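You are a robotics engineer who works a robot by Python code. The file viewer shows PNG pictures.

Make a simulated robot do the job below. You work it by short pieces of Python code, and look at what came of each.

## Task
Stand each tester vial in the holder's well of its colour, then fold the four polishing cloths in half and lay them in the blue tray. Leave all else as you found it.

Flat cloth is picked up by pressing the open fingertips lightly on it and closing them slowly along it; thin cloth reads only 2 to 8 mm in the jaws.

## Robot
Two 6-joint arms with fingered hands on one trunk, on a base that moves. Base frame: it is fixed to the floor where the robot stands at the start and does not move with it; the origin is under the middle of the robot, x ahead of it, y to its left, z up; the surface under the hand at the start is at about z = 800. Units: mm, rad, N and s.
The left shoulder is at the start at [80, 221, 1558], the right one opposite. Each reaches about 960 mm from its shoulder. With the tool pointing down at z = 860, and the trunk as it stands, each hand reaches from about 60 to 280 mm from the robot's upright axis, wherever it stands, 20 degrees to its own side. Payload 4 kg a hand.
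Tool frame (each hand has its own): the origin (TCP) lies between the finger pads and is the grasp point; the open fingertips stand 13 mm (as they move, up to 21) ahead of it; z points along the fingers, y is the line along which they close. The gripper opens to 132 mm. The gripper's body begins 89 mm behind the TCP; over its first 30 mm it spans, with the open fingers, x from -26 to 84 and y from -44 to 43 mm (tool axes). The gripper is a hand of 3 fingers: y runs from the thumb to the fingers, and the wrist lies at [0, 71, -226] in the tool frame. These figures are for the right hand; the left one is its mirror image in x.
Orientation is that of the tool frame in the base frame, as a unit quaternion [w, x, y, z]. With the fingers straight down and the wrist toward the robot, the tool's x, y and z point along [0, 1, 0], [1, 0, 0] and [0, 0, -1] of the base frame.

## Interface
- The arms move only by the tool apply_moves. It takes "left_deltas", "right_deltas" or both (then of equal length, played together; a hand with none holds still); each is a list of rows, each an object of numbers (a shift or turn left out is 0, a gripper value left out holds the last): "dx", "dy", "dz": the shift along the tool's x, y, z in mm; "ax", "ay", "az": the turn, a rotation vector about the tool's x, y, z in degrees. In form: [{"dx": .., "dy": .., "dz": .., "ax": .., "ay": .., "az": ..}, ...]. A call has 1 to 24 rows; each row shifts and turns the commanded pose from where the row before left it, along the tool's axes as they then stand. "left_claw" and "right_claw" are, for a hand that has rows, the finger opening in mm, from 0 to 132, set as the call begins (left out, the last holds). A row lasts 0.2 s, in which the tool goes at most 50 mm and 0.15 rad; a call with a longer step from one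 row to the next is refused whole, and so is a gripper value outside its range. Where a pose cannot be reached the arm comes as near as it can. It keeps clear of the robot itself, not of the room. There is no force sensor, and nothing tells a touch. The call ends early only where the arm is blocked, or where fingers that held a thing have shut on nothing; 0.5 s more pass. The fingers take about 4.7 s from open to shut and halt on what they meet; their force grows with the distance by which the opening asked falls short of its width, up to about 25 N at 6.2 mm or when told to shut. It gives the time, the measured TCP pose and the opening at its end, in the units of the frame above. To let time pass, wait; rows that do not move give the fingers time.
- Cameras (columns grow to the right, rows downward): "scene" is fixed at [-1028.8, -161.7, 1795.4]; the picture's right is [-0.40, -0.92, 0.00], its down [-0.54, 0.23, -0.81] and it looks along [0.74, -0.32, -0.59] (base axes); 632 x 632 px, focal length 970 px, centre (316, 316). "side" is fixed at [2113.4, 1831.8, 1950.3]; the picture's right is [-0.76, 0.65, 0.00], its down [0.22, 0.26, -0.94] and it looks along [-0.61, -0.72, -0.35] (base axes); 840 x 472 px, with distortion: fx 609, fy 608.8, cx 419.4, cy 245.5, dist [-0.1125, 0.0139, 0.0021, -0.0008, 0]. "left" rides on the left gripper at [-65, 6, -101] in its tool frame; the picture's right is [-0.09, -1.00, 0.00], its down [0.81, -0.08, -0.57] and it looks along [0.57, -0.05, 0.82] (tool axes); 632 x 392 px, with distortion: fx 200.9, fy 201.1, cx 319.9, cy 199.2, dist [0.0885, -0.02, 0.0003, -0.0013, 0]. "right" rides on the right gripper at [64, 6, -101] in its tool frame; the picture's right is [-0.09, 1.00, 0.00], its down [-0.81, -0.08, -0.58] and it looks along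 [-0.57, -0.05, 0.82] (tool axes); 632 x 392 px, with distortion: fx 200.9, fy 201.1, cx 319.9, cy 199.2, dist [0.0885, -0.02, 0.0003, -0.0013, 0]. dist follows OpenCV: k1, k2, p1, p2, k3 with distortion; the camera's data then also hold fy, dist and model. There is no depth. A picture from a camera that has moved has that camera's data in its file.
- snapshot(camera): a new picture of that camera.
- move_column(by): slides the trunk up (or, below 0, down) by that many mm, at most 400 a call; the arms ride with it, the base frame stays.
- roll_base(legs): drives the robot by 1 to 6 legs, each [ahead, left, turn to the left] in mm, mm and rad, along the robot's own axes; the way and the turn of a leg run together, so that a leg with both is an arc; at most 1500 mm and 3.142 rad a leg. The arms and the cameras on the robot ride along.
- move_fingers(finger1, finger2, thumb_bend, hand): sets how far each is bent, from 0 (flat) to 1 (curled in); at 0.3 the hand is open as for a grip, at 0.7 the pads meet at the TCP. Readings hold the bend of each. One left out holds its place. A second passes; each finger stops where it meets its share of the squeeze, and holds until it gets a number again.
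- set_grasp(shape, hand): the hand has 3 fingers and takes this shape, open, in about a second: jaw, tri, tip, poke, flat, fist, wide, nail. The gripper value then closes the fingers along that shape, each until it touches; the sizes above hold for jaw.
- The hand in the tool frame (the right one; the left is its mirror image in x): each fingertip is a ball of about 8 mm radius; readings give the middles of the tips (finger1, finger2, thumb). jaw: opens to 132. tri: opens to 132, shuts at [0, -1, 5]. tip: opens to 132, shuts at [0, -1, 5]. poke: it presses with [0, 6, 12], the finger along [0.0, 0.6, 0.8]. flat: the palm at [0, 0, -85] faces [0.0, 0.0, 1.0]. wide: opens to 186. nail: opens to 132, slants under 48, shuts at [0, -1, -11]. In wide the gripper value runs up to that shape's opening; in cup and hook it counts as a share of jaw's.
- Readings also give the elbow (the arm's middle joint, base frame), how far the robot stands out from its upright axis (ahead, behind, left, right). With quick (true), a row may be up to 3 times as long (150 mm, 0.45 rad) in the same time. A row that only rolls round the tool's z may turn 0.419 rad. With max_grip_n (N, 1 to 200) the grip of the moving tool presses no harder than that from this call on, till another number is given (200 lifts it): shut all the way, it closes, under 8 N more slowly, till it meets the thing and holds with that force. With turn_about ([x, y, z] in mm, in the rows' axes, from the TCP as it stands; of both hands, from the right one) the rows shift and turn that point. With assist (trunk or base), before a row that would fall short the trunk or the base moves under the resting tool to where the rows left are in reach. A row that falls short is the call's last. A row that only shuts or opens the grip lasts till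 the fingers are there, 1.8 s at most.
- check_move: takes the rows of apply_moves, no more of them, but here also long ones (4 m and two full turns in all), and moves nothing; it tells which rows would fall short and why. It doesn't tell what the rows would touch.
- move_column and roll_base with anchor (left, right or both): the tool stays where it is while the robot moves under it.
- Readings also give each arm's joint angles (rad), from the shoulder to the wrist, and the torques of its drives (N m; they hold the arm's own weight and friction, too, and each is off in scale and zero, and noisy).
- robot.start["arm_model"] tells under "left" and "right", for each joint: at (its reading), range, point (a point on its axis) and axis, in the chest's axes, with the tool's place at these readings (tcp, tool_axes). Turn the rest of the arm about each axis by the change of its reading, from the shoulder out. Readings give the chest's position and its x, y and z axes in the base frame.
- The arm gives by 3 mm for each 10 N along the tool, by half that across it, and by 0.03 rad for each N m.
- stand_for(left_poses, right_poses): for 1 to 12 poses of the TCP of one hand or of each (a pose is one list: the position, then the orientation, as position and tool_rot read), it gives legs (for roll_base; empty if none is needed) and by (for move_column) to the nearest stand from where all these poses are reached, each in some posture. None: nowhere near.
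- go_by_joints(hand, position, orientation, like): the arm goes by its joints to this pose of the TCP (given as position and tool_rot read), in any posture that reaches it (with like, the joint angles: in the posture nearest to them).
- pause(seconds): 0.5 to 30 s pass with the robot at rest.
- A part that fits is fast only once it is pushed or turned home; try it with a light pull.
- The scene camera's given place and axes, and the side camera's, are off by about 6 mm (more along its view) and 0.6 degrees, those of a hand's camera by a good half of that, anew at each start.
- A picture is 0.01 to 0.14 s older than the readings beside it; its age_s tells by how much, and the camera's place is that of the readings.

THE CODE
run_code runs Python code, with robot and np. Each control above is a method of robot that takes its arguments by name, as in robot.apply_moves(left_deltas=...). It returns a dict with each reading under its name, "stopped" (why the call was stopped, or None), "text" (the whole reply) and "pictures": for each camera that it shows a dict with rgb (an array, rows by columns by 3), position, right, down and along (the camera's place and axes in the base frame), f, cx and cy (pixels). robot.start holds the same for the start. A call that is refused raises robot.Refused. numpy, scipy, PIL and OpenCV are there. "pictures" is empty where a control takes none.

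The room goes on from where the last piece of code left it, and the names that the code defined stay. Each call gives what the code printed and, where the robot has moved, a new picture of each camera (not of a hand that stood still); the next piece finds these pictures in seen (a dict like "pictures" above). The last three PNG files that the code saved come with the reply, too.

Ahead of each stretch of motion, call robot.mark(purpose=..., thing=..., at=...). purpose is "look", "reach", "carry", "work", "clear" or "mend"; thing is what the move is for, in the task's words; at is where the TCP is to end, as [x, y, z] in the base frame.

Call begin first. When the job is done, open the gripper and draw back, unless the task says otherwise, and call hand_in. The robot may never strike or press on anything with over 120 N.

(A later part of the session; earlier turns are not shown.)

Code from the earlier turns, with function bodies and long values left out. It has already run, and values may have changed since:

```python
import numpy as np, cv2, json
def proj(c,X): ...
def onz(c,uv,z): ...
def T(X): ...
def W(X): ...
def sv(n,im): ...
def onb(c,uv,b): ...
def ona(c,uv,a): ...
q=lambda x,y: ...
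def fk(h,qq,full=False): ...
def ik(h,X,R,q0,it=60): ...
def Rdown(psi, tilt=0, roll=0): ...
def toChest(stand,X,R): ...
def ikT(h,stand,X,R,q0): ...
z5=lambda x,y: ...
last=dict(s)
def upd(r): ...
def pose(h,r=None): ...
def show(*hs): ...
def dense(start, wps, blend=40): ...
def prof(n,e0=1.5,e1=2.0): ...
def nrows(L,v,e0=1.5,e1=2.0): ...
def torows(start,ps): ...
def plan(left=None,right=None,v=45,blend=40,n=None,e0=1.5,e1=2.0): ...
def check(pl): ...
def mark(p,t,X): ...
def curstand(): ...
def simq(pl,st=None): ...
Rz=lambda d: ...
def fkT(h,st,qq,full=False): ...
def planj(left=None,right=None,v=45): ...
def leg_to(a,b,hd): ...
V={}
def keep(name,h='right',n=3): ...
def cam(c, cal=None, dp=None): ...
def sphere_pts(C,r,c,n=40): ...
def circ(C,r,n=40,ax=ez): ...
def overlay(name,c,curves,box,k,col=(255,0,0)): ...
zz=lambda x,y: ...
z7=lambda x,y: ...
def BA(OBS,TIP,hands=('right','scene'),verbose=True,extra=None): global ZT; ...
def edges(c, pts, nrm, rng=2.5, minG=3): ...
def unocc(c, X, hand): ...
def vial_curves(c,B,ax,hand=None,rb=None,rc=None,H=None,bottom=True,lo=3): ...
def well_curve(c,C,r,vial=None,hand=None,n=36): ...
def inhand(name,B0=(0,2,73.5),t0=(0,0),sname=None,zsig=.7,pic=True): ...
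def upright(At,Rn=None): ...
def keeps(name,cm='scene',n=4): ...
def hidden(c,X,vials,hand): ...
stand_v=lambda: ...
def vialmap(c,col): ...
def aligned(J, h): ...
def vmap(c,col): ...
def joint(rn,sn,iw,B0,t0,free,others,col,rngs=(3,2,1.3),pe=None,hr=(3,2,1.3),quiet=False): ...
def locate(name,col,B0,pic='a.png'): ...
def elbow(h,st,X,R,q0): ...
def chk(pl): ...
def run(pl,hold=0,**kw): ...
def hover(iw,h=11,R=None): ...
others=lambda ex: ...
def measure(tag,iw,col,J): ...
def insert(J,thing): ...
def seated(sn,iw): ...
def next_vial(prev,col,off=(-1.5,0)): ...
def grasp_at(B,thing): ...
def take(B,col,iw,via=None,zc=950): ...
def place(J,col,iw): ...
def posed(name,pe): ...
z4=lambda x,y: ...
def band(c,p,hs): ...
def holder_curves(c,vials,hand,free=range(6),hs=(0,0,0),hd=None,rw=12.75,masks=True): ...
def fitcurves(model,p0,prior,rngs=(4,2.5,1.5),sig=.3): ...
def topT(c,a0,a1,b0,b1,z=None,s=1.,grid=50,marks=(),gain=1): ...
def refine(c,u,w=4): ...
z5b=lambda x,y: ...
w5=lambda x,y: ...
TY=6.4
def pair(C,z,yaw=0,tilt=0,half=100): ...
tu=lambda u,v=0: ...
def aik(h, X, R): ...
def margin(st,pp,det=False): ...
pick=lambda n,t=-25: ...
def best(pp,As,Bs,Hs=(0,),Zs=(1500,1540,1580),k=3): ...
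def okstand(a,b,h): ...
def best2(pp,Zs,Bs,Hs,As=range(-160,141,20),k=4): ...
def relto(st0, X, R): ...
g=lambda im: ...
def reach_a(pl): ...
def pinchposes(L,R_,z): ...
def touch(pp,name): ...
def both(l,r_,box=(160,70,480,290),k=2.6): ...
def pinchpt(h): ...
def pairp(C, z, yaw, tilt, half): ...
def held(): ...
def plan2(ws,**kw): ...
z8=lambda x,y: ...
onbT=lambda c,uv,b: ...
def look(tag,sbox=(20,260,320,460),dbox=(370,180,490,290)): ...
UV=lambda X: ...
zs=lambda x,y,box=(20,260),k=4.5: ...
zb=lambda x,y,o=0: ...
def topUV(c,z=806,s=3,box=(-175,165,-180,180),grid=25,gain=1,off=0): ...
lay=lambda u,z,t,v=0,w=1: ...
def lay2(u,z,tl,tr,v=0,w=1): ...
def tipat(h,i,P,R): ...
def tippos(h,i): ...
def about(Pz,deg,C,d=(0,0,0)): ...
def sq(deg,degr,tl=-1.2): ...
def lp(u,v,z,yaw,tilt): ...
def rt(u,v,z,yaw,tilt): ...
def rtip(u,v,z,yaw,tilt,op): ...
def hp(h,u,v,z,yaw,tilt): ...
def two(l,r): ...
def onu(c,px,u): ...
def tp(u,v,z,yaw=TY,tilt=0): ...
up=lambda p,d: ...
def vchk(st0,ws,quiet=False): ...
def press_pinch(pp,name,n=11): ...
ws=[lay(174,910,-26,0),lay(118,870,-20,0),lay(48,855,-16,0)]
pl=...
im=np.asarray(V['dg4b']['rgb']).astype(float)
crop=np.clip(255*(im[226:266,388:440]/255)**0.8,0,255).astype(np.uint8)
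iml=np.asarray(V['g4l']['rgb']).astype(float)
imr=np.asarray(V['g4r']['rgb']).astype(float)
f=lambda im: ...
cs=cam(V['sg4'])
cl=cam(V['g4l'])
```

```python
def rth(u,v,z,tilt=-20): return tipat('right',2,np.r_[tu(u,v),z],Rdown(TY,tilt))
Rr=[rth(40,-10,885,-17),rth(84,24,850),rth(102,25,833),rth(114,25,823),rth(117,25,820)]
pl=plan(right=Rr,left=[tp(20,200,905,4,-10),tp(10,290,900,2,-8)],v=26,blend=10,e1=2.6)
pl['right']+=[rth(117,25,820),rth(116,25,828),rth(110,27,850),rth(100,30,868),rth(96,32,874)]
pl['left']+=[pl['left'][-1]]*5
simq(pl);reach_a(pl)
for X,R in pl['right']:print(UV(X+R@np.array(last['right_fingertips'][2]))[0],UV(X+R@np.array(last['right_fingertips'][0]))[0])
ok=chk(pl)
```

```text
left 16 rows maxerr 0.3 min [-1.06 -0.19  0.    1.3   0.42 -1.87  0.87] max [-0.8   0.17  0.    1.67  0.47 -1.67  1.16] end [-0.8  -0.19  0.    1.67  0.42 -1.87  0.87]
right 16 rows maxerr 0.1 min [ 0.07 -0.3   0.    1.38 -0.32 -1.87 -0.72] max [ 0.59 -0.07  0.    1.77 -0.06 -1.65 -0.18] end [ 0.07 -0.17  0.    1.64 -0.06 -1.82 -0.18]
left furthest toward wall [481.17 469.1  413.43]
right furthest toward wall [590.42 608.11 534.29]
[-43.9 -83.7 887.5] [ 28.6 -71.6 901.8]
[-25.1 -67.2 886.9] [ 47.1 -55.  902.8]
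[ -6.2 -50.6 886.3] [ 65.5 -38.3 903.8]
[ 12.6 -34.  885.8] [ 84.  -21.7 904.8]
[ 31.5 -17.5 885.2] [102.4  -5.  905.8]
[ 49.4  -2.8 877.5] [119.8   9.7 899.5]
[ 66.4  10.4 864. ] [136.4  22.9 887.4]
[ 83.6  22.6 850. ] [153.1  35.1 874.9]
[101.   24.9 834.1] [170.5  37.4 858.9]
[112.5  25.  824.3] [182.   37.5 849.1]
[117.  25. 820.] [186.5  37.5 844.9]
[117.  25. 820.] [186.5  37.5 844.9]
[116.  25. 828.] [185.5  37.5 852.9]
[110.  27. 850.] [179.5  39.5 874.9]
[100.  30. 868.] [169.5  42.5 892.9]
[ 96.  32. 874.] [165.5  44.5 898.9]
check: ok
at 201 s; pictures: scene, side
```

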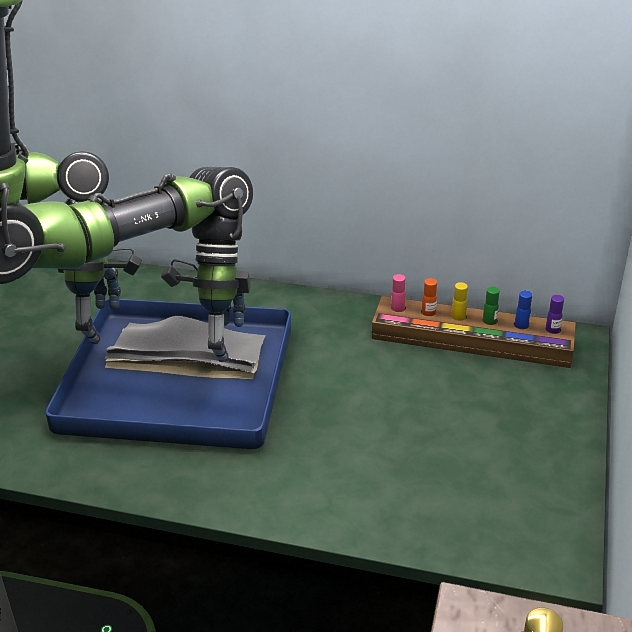

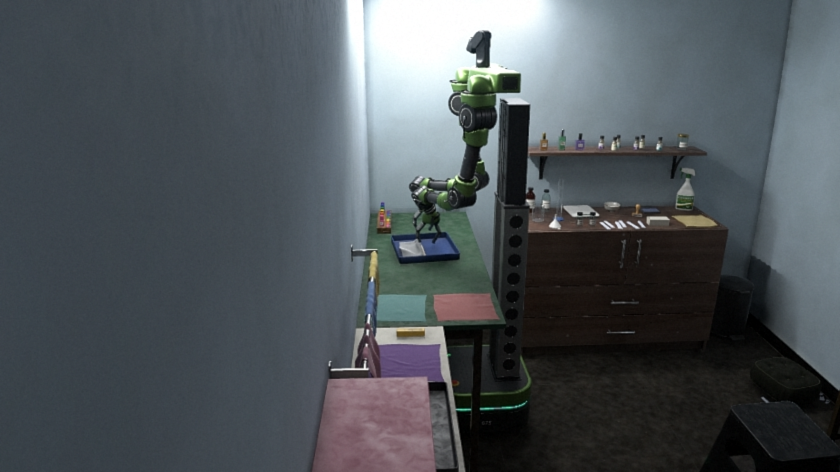

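```python
mark('work','grey polishing cloth',rth(117,25,820)[0])
r=run(pl,left_claw=56,right_claw=56);show()
look('g5');sv('c.png',topUV(cam(V['sg5'])))
sv('a.png',topUV(cam(V['g5r']),z=812,s=4,box=(-30,170,-160,140),grid=20,gain=1.4))
```

```text
left T [381.97  58.17 900.8 ] y [98.9  3.6 14. ] z [ 14.    0.7 -99. ] grip 55.4 q [-0.79 -0.19  0.    1.68  0.42 -1.87  0.87]
right T [ 529.17 -183.07  890.5 ] y [93.5 11.  33.8] z [ 33.6   4.4 -94.1] grip 55.4 q [ 0.06 -0.17  0.    1.64 -0.06 -1.82 -0.18]
t 204.4 robot [128.01  55.4 ] 0.5734053321142255 chest z 1574.5
at 204 s; pictures: scene, right, left, side, b.png, c.png, a.png
```

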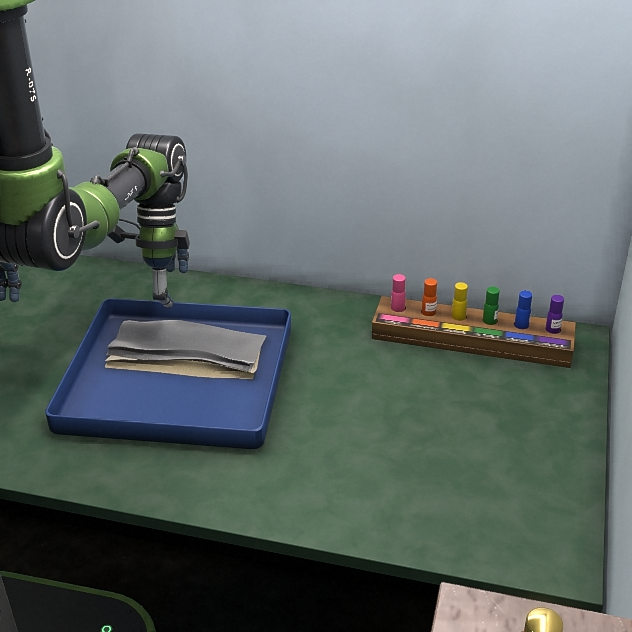

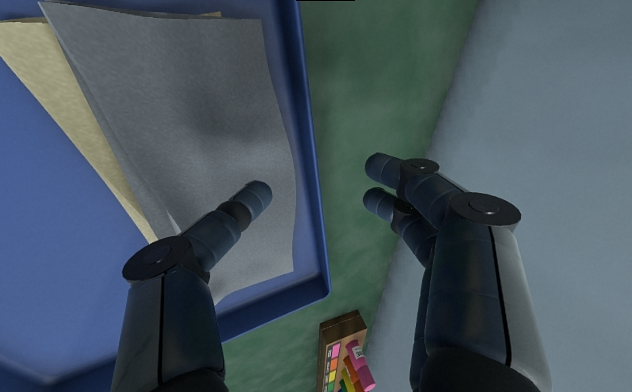

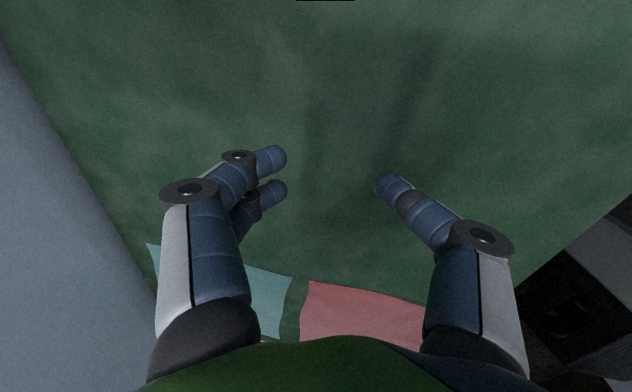

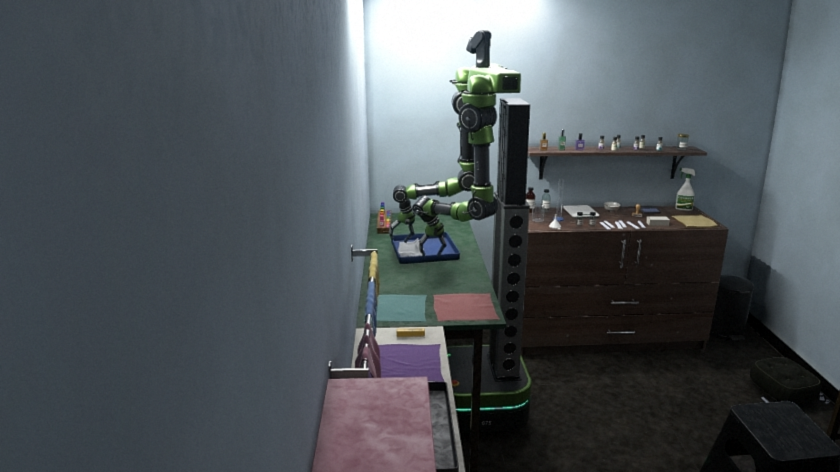

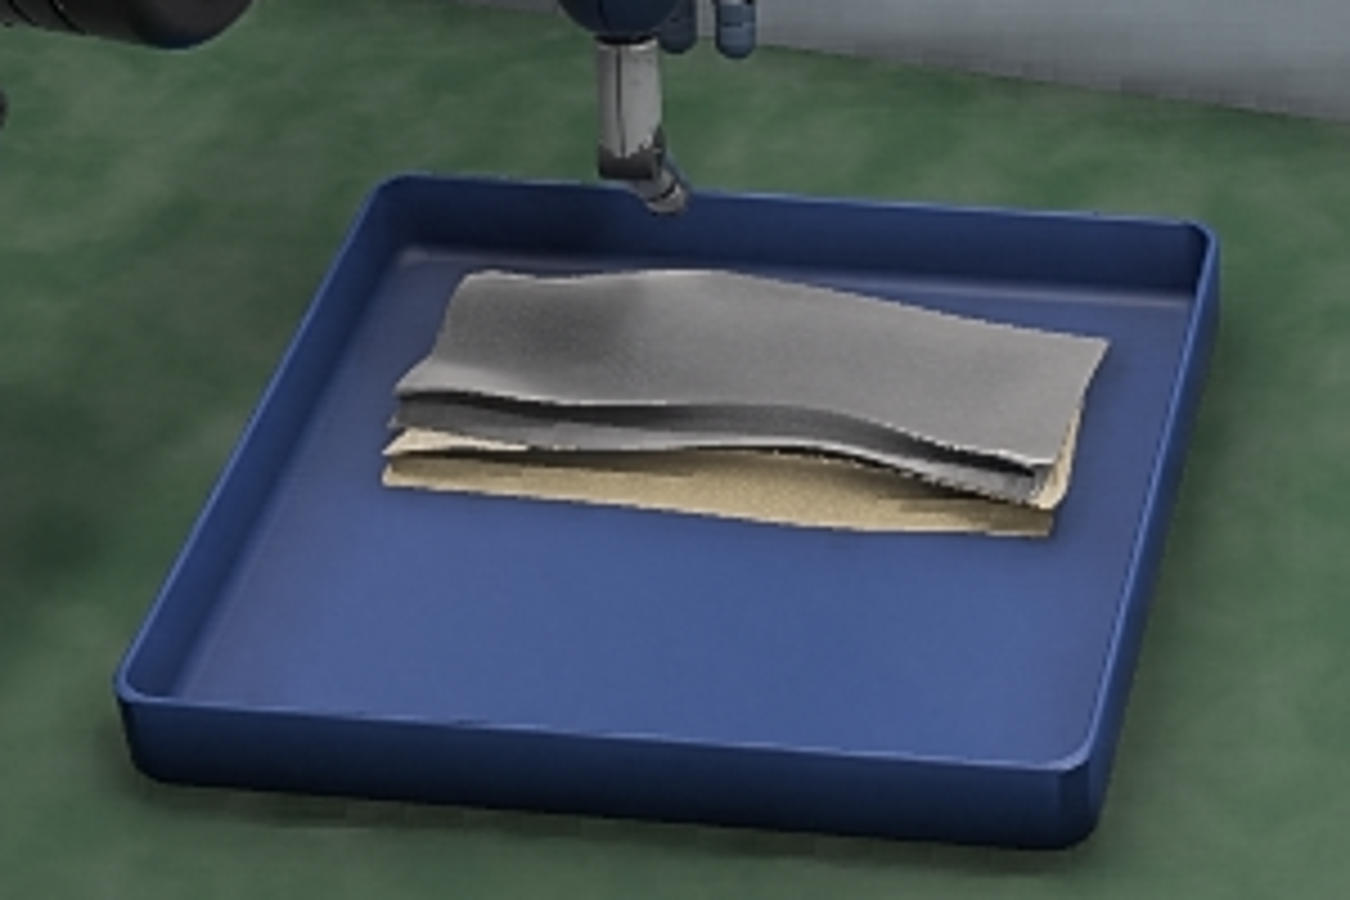

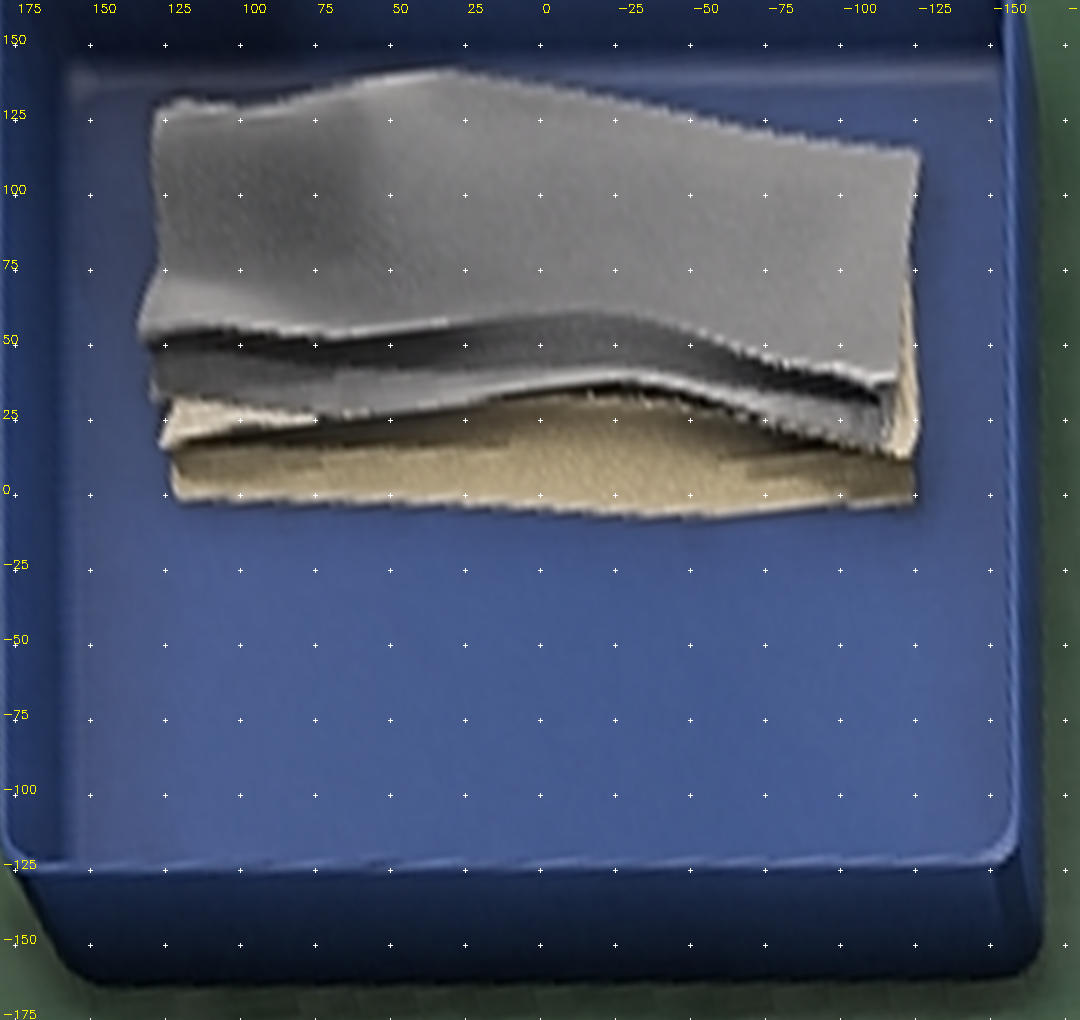

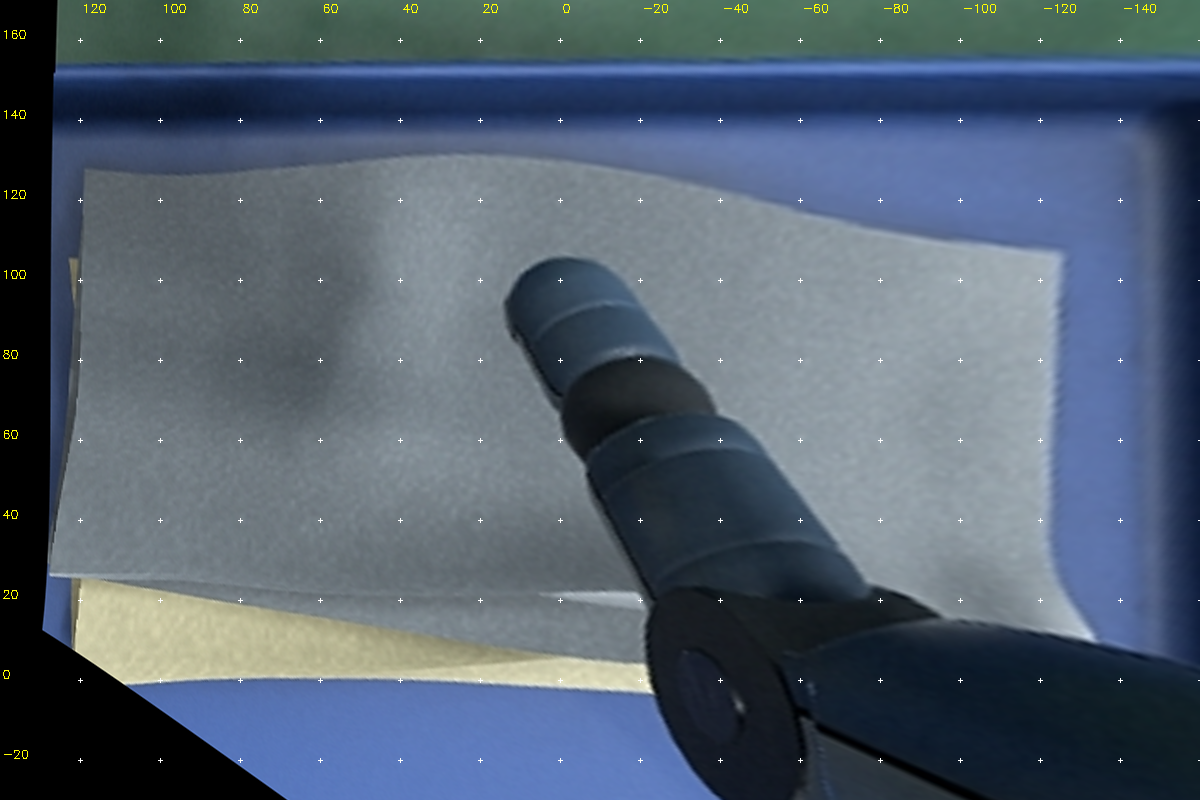

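```python
keep('g5r2',n=8)
sv('a.png',topUV(cam(V['g5r2']),z=811,s=10,box=(0,140,95,135),grid=10,gain=2.0))
im=np.asarray(V['g5r2']['rgb']).astype(float)
sv('b.png',cv2.resize(np.clip(255*(im[0:50,20:300]/255)**0.6,0,255).astype(np.uint8),None,fx=6,fy=6,interpolation=cv2.INTER_CUBIC))
PP={'left':np.array([0,0,2.]),'right':np.array([0,0,2.])};HALF=100
redw=[pair((400,100),895,3,-8),pair((310,340),875,0,-2),pair((269,432),868,0,-.5),pair((269,432),813,0,-.5),pair((285,425),880,0,-5),pair((330,390),955,0,-17)]
for st0 in[curstand(),(128,90,0,1575),(110,110,0,1575),(100,130,0,1575),(80,110,0,1575),(60,110,0,1575),(60,130,0,1575),(40,130,0,1575),(40,100,10,1575),(40,55,10,1575),(40,55,20,1575)]:
    print(okstand(*st0[:3]),round(margin(st0,redw),3),end=' ');vchk(st0,redw)
```

```text
True -0.119 (np.float64(128.00772071665423), np.float64(55.40246778733826), np.float64(0.5734053321142255), 1574.5) ['right hand would fall short: row 4 (row 4: the arm is stretched; short by 35.0 mm and 0.0 rad; no clear posture reaches the last pose from here; it does with the base -71']
True -0.03 (128, 90, 0, 1575) ["left hand would fall short: row 2, 3 (row 2: the arm would meet the robot's body; short by 70.0 mm and 0.035 rad; another posture of the arm reaches the last pose; with a", 'right hand would fall short: row 3, 4 (row 3: the arm would meet the other arm; short by 58.0 mm and 0.0 rad; no clear posture reaches the last pose from here; it does wi']
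True -0.026 (110, 110, 0, 1575) ok
True -0.073 (100, 130, 0, 1575) ["left hand would fall short: row 6 (row 6: the arm would meet the robot's body; short by 12.0 mm and 0.035 rad; no clear posture reaches the last pose from here; it does w"]
True 0.007 (80, 110, 0, 1575) ok
True -0.016 (60, 110, 0, 1575) ['left hand would fall short: row 2 (row 2: joint 5 at its end (1 is at the shoulder); short by 170.0 mm and 0.087 rad; another posture of the arm reaches the last pose; wi', 'right hand would fall short: row 4 (row 4: the arm is stretched; short by 7.0 mm and 0.0 rad; no clear posture reaches the last pose from here; it does with the base 141.']
True -0.012 (60, 130, 0, 1575) ['left hand would fall short: row 2 (row 2: joint 5 at its end (1 is at the shoulder); short by 149.0 mm and 0.07 rad; another posture of the arm reaches the last pose; wit']
True -0.017 (40, 130, 0, 1575) ['left hand would fall short: row 2 (row 2: joint 5 at its end (1 is at the shoulder); short by 170.0 mm and 0.087 rad; another posture of the arm reaches the last pose; wi']
True -0.017 (40, 100, 10, 1575) ['left hand would fall short: row 2 (row 2: joint 5 at its end (1 is at the shoulder); short by 202.0 mm and 0.087 rad; another posture of the arm reaches the last pose; wi']
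True -0.124 (40, 55, 10, 1575) ['left hand would fall short: row 2 (row 2: joint 5 at its end (1 is at the shoulder); short by 234.0 mm and 0.122 rad; another posture of the arm reaches the last pose; wi', 'right hand would fall short: row 4 (row 4: the arm is stretched; short by 35.0 mm and 0.0 rad; the last pose is in reach with the trunk moved by -100.0 mm; with assist th']
True -0.03 (40, 55, 20, 1575) ['left hand would fall short: row 2 (row 2: joint 5 at its end (1 is at the shoulder); short by 224.0 mm and 0.122 rad; another posture of the arm reaches the last pose; wi']
at 204 s; pictures: scene, side, a.png, b.png
```

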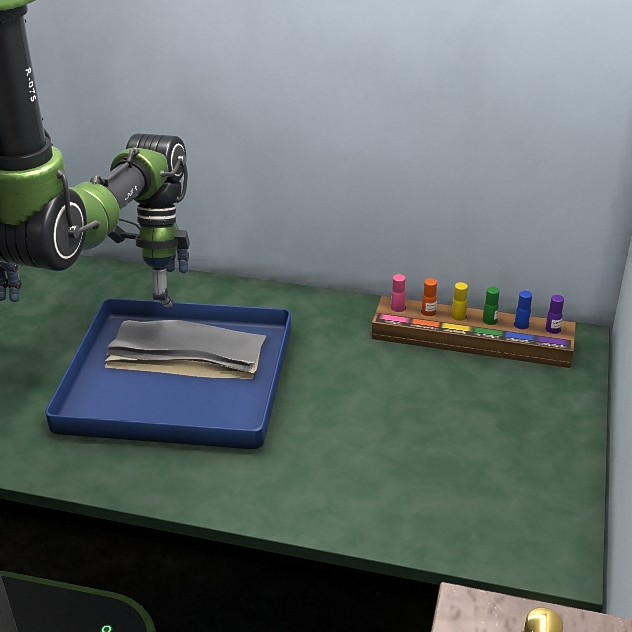

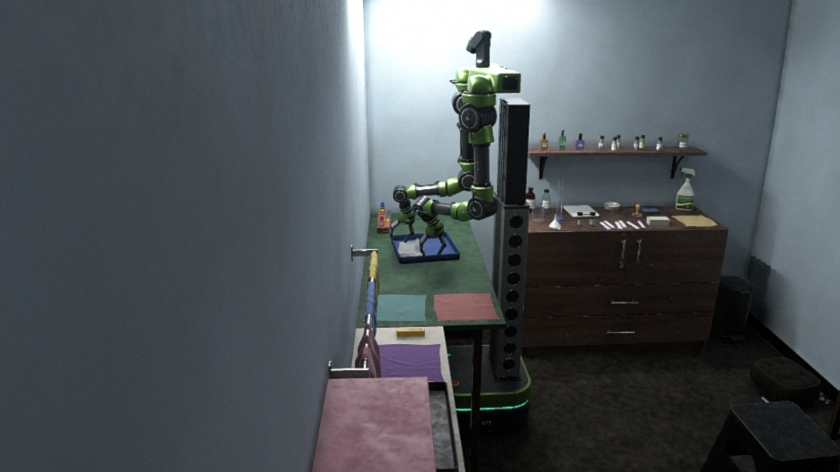

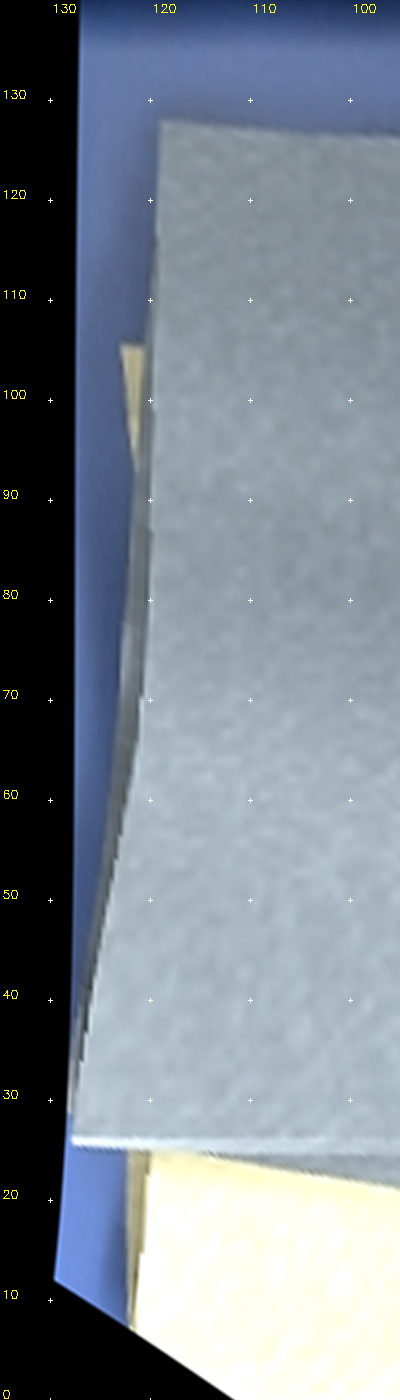

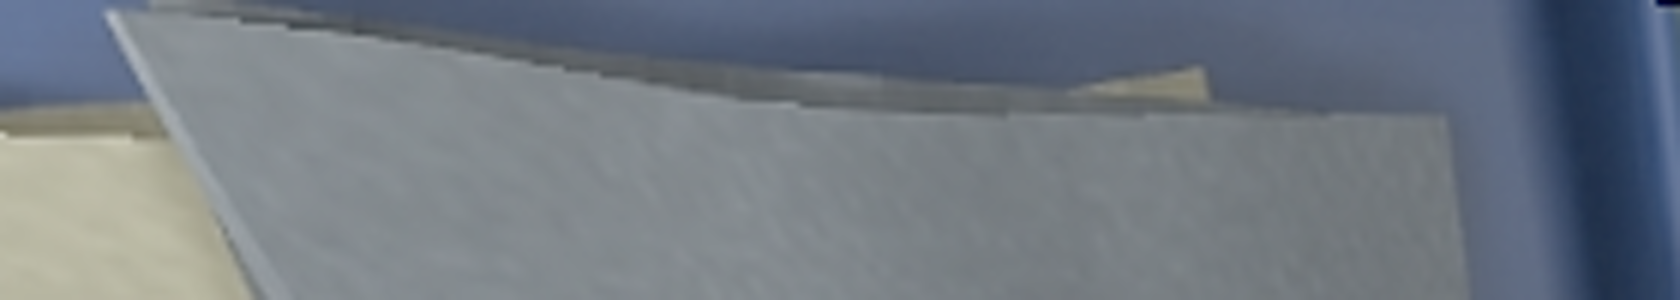

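```python
rpp=pinchposes((265.5,530.5),(265.5,333.5),868)
st0=(82,112,0,1574.5)
mark('reach','red polishing cloth',rpp['right'][0])
r=upd(robot.roll_base(legs=[leg_to(*st0[:3])]));print(r['stopped']);show()
pl=plan(left=[(np.array([320,330,892.]),Rdown(0,-9)),(np.array([285,490,880.]),Rdown(0,-5)),rpp['left']],right=[(np.array([400,30,895.]),Rdown(3,-12)),(np.array([300,260,880.]),Rdown(0,-4)),rpp['right']],v=45,blend=80);simq(pl)
print([round(np.linalg.norm(a[0]-b[0])) for a,b in zip(pl['left'],pl['right'])])
if chk(pl):
    r=run(pl,left_claw=38,right_claw=38);show()
    keep('r0r',n=3);keep('r0l','left',n=3)
    sv('a.png',np.concatenate([topT(cam(V['r0l']),100,430,430,600,s=3.5,grid=25,gain=1.3),topT(cam(V['r0r']),100,430,260,430,s=3.5,grid=25,gain=1.3)],1))
```

```text
None
left T [336.82 110.51 900.5 ] y [99.   2.7 13.7] z [ 13.7   0.5 -99.1] grip 55.4 q [-0.79 -0.19  0.    1.69  0.42 -1.87  0.87]
right T [ 482.12 -132.04  889.7 ] y [93.6 10.2 33.8] z [ 33.5   4.3 -94.1] grip 55.4 q [ 0.06 -0.17  0.    1.64 -0.06 -1.82 -0.18]
t 206.3 robot [ 75.83 111.19] -0.4006229196081748 chest z 1574.5
left 13 rows maxerr 0.1 min [-0.74 -0.46  0.    1.62 -0.52 -1.94 -0.86] max [ 0.85 -0.21  0.    1.86  0.4  -1.83  0.82] end [ 0.85 -0.26  0.    1.62 -0.52 -1.83 -0.86]
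right 13 rows maxerr 0.0 min [-1.19 -0.2   0.    0.89 -0.04 -1.91 -0.12] max [ 0.01  0.36  0.    1.67  0.63 -1.56  1.08] end [-1.19  0.36  0.    0.89  0.63 -1.56  1.07]
[278, 267, 258, 249, 241, 234, 227, 221, 215, 210, 205, 199, 197]
check: ["left hand would fall short: row 9, 10, 11, 12, 13 (row 9: the arm would meet the robot's body; short by 30.0 mm and 0.017 rad; another posture of the arm reaches the last pose; with assist the robot looks for a place from which the rows are in reach)", 'right hand would fall short: row 12, 13 (row 12: the arm would meet the other arm; short by 13.0 mm and 0.017 rad; no clear posture reaches the last pose from here; it does with the base -71.0 mm ahead and -71.0 to the left and the trunk moved by -150.0; with assist the robot looks for a place from which the rows are in reach)']
at 206 s; pictures: scene, right, left, side
```

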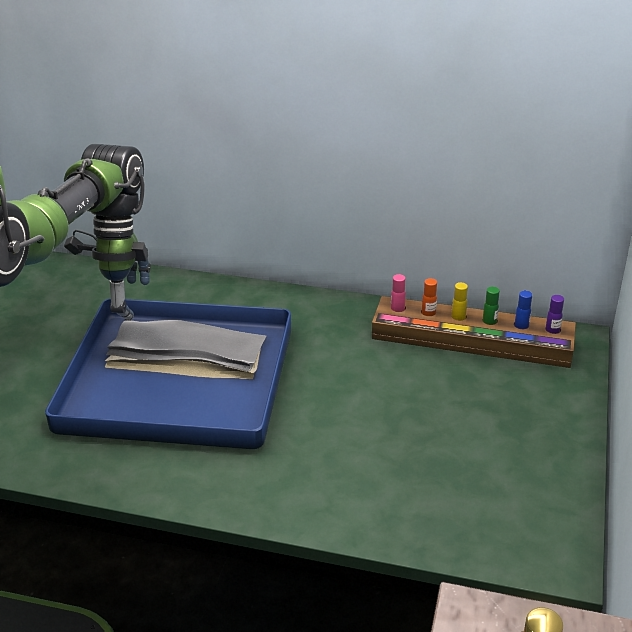

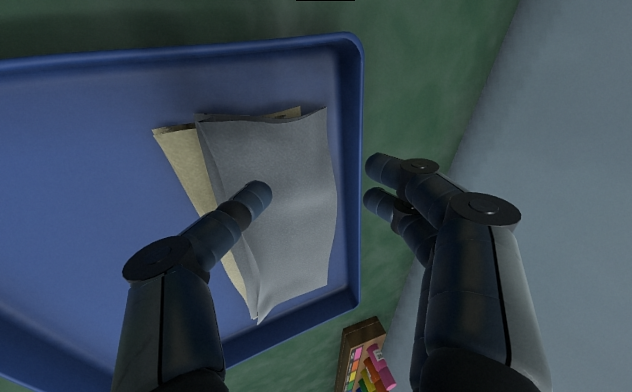

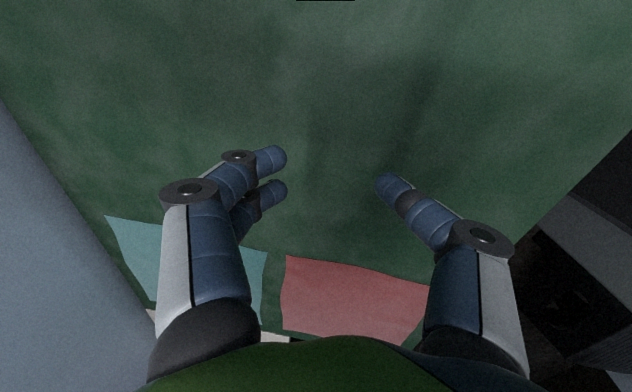

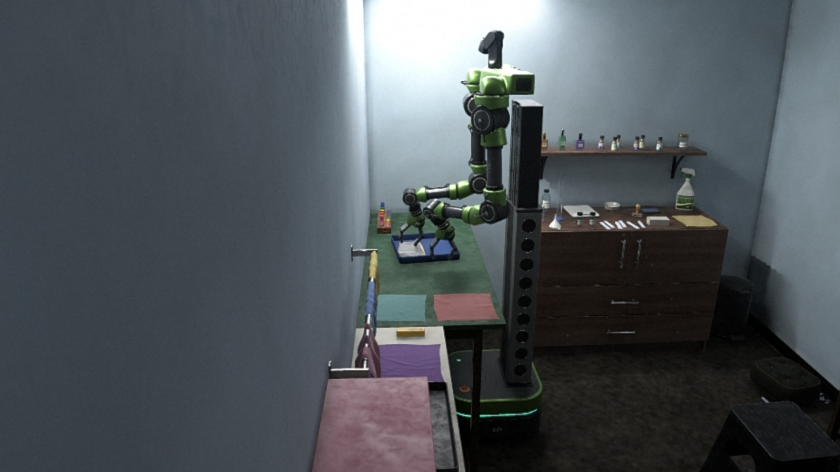

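```python
keep('g6r',n=6);im=np.asarray(V['g6r']['rgb']).astype(float)
sv('b.png',cv2.resize(np.clip(255*(im[90:160,140:345]/255)**0.6,0,255).astype(np.uint8),None,fx=7,fy=7,interpolation=cv2.INTER_CUBIC))
cands={}
for a1,t1,a2,t2,z in[(360,-9,330,-5,880),(340,-5,310,-2,870),(390,-12,350,-6,880),(320,-3,290,-1,865)]:
    hv=pinchposes((265.5,530.5),(265.5,333.5),862)
    pl=plan(left=[(np.array([a1,330,z+5.]),Rdown(0,t1)),(np.array([a2,490,z-5.]),Rdown(0,t2)),hv['left']],right=[(np.array([410,40,890.]),Rdown(3,-12)),(np.array([320,260,875.]),Rdown(0,-4)),hv['right']],v=45,blend=80)
    print(a1,t1,a2,t2,z,end=' ');cands[a1]=(pl,chk(pl))
```

```text
360 -9 330 -5 880 check: ok
340 -5 310 -2 870 check: ok
390 -12 350 -6 880 check: ok
320 -3 290 -1 865 check: ok
at 206 s; pictures: scene, side, b.png
```

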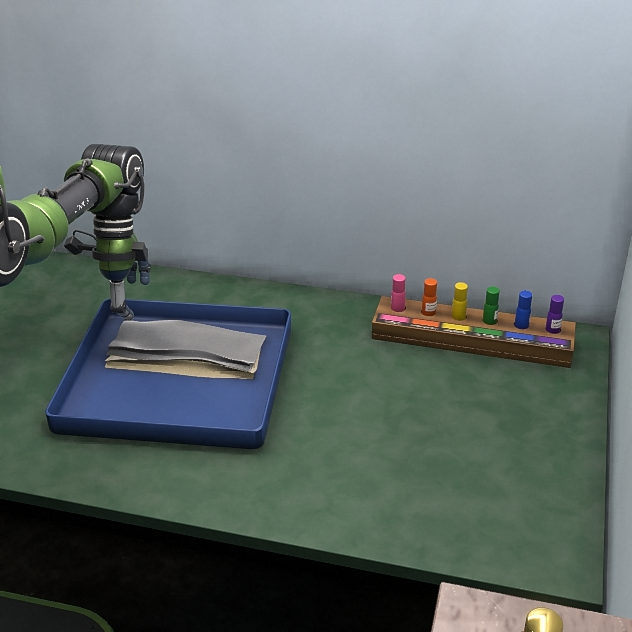

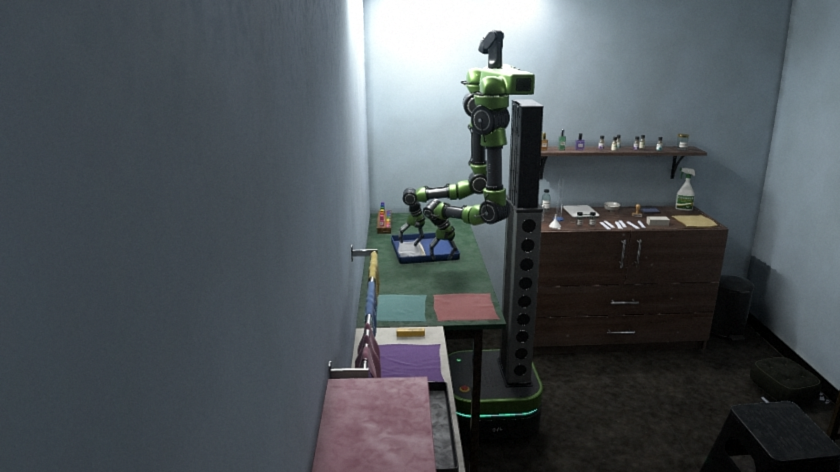

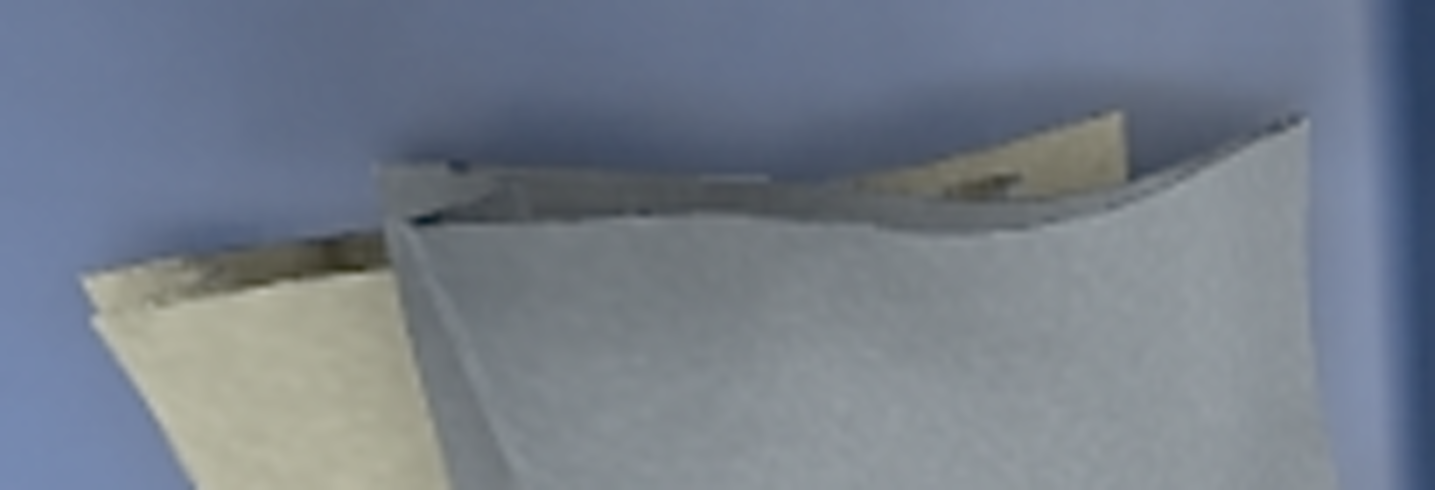

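```python
pl=cands[360][0]
mark('reach','red polishing cloth',pl['right'][-1][0])
r=run(pl,left_claw=38,right_claw=38);show()
keep('r0r',n=3);keep('r0l','left',n=3)
sv('a.png',np.concatenate([topT(cam(V['r0l']),100,430,430,600,s=3.5,grid=25,gain=1.3),topT(cam(V['r0r']),100,430,260,430,s=3.5,grid=25,gain=1.3)],1))
```

```text
left T [264.52 531.   861.8 ] y [100.    0.3   0.8] z [   0.8   -0.2 -100. ] grip 37.6 q [ 0.87 -0.26  0.    1.6  -0.52 -1.8  -0.87]
right T [264.24 334.17 861.6 ] y [100.    0.    0.8] z [   0.8   -0.2 -100. ] grip 38.3 q [-1.2   0.36  0.    0.87  0.64 -1.53  1.07]
t 210.3 robot [ 75.89 111.11] -0.4006229196081748 chest z 1574.5
at 210 s; pictures: scene, right, left, side, a.png
```

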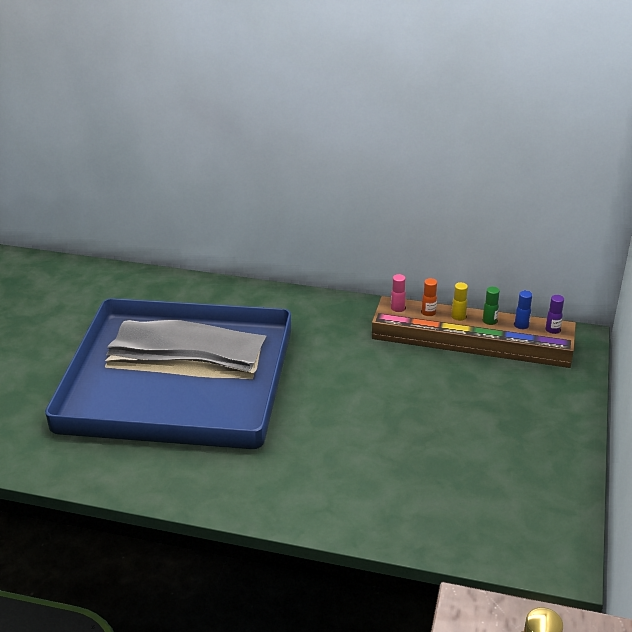

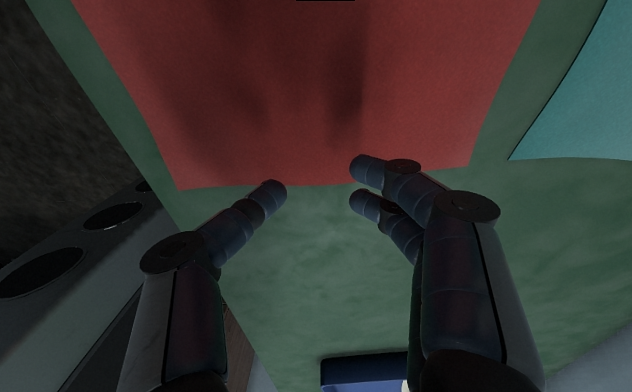

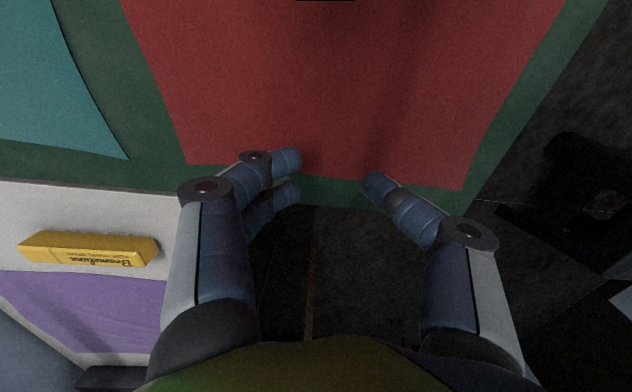

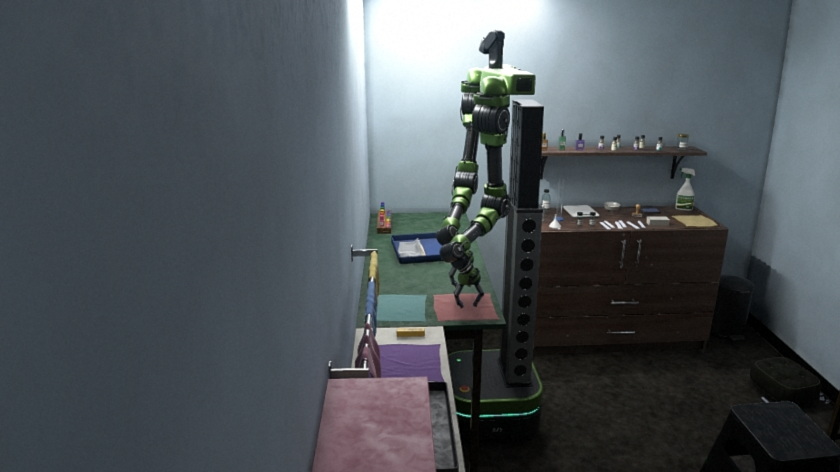

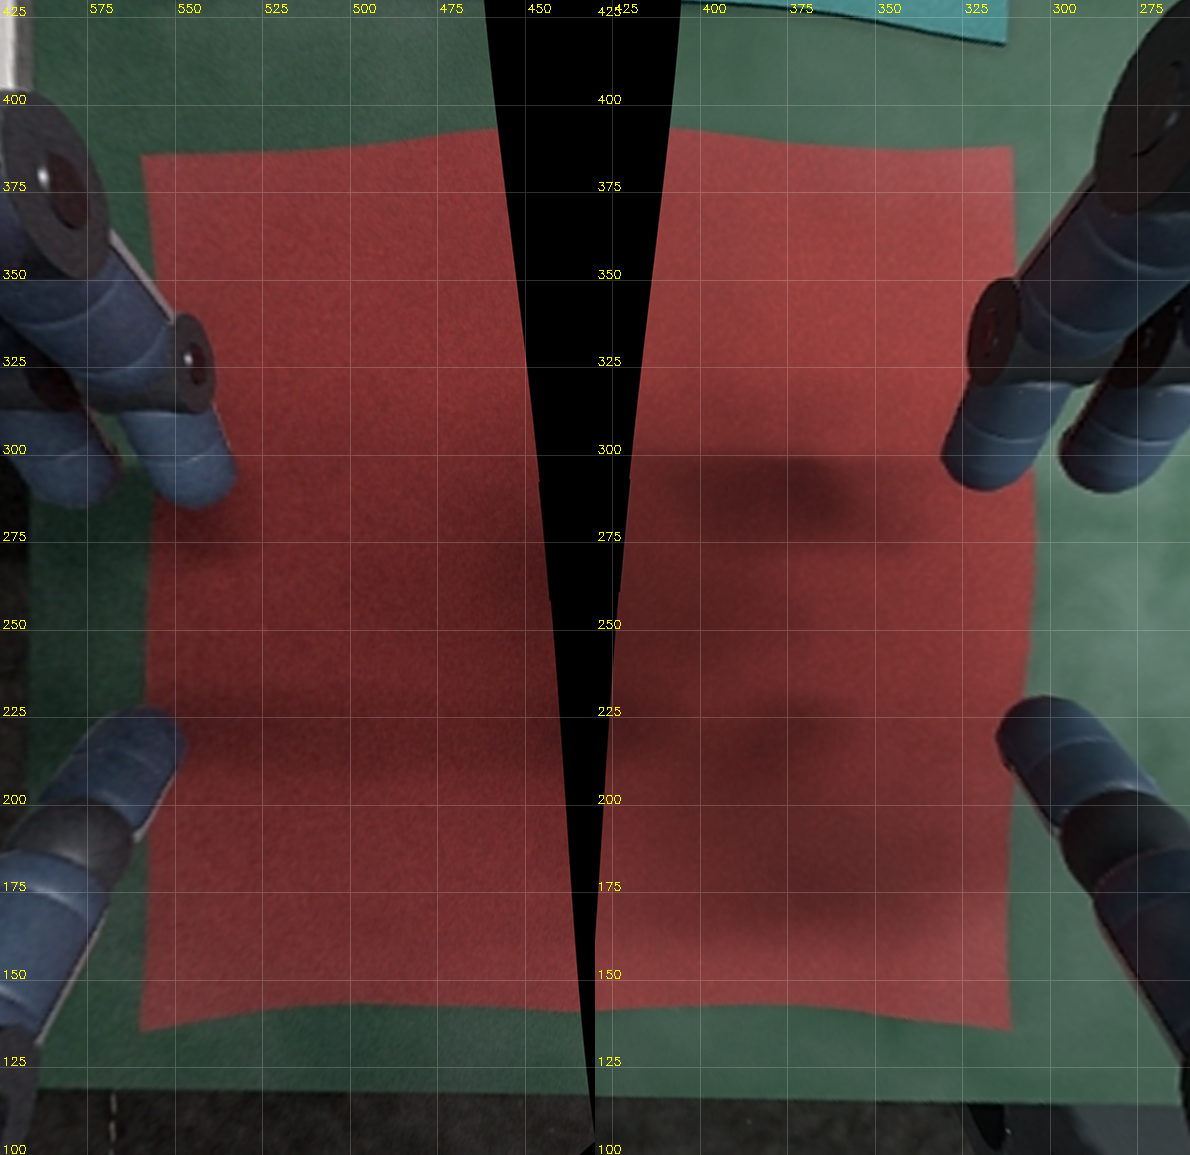

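```python
r=press_pinch(pinchposes((265.5,532),(265.8,332),812.7),'red',n=7)
keep('r1r',n=3);keep('r1l','left',n=3)
sv('a.png',np.concatenate([topT(cam(V['r1l']),130,410,430,600,s=3.5,grid=25,gain=1.5),topT(cam(V['r1r']),130,410,260,430,s=3.5,grid=25,gain=1.5)],1))
```

```text
left 6 rows maxerr 0.2 min [ 0.86 -0.24  0.    1.39 -0.51 -1.78 -0.84] max [ 0.86 -0.19  0.    1.55 -0.5  -1.68 -0.78] end [ 0.86 -0.19  0.    1.39 -0.5  -1.68 -0.78]
right 6 rows maxerr 0.2 min [-1.19  0.4   0.    0.34  0.64 -1.5   0.86] max [-1.19  0.57  0.    0.78  0.66 -1.28  1.03] end [-1.19  0.57  0.    0.34  0.66 -1.28  0.86]
check: ok
left T [265.14 531.35 815.  ] y [100.    0.2   0.7] z [   0.7    0.1 -100. ] grip 38.0 q [ 0.87 -0.2   0.    1.41 -0.51 -1.68 -0.79]
right T [266.72 331.91 814.7 ] y [100.    0.    0.9] z [   0.9    0.  -100. ] grip 38.9 q [-1.2   0.53  0.    0.42  0.66 -1.31  0.9 ]
t 211.9 robot [ 75.89 111.11] -0.4006229196081748 chest z 1574.9
[array([291.7, 519.6, 809.7]), array([292. , 543.4, 809.8]), array([236.8, 531.1, 811.3])]
[array([293.9, 343.6, 810.5]), array([293.4, 319.8, 810.1]), array([238.6, 331.6, 810.2])]
STOPPED stopped in row 1 (left hand): the held thing left the tool; the commanded pose is now the measured one
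stopped in row 1 (left hand): the held thing left the tool; the commanded pose is now the measured one
left T [266.53 532.66 815.2 ] y [100.    0.2   1. ] z [   1.     0.2 -100. ] grip 0.0 q [ 0.87 -0.2   0.    1.41 -0.51 -1.68 -0.79]
right T [267.2  331.78 814.9 ] y [100.    0.    0.8] z [   0.8   -0.2 -100. ] grip 2.6 q [-1.2   0.53  0.    0.43  0.66 -1.32  0.9 ]
t 214.3 robot [ 75.89 111.11] -0.4006229196081748 chest z 1574.8
[array([269.9, 520.6, 809.7]), array([269.4, 544.7, 808.6]), array([258.2, 533.5, 810.7])]
[array([268.7, 343.9, 809.9]), array([277.9, 320.4, 809.8]), array([254.8, 331.8, 810.7])]
at 214 s; pictures: scene, right, left, side, a.png
```

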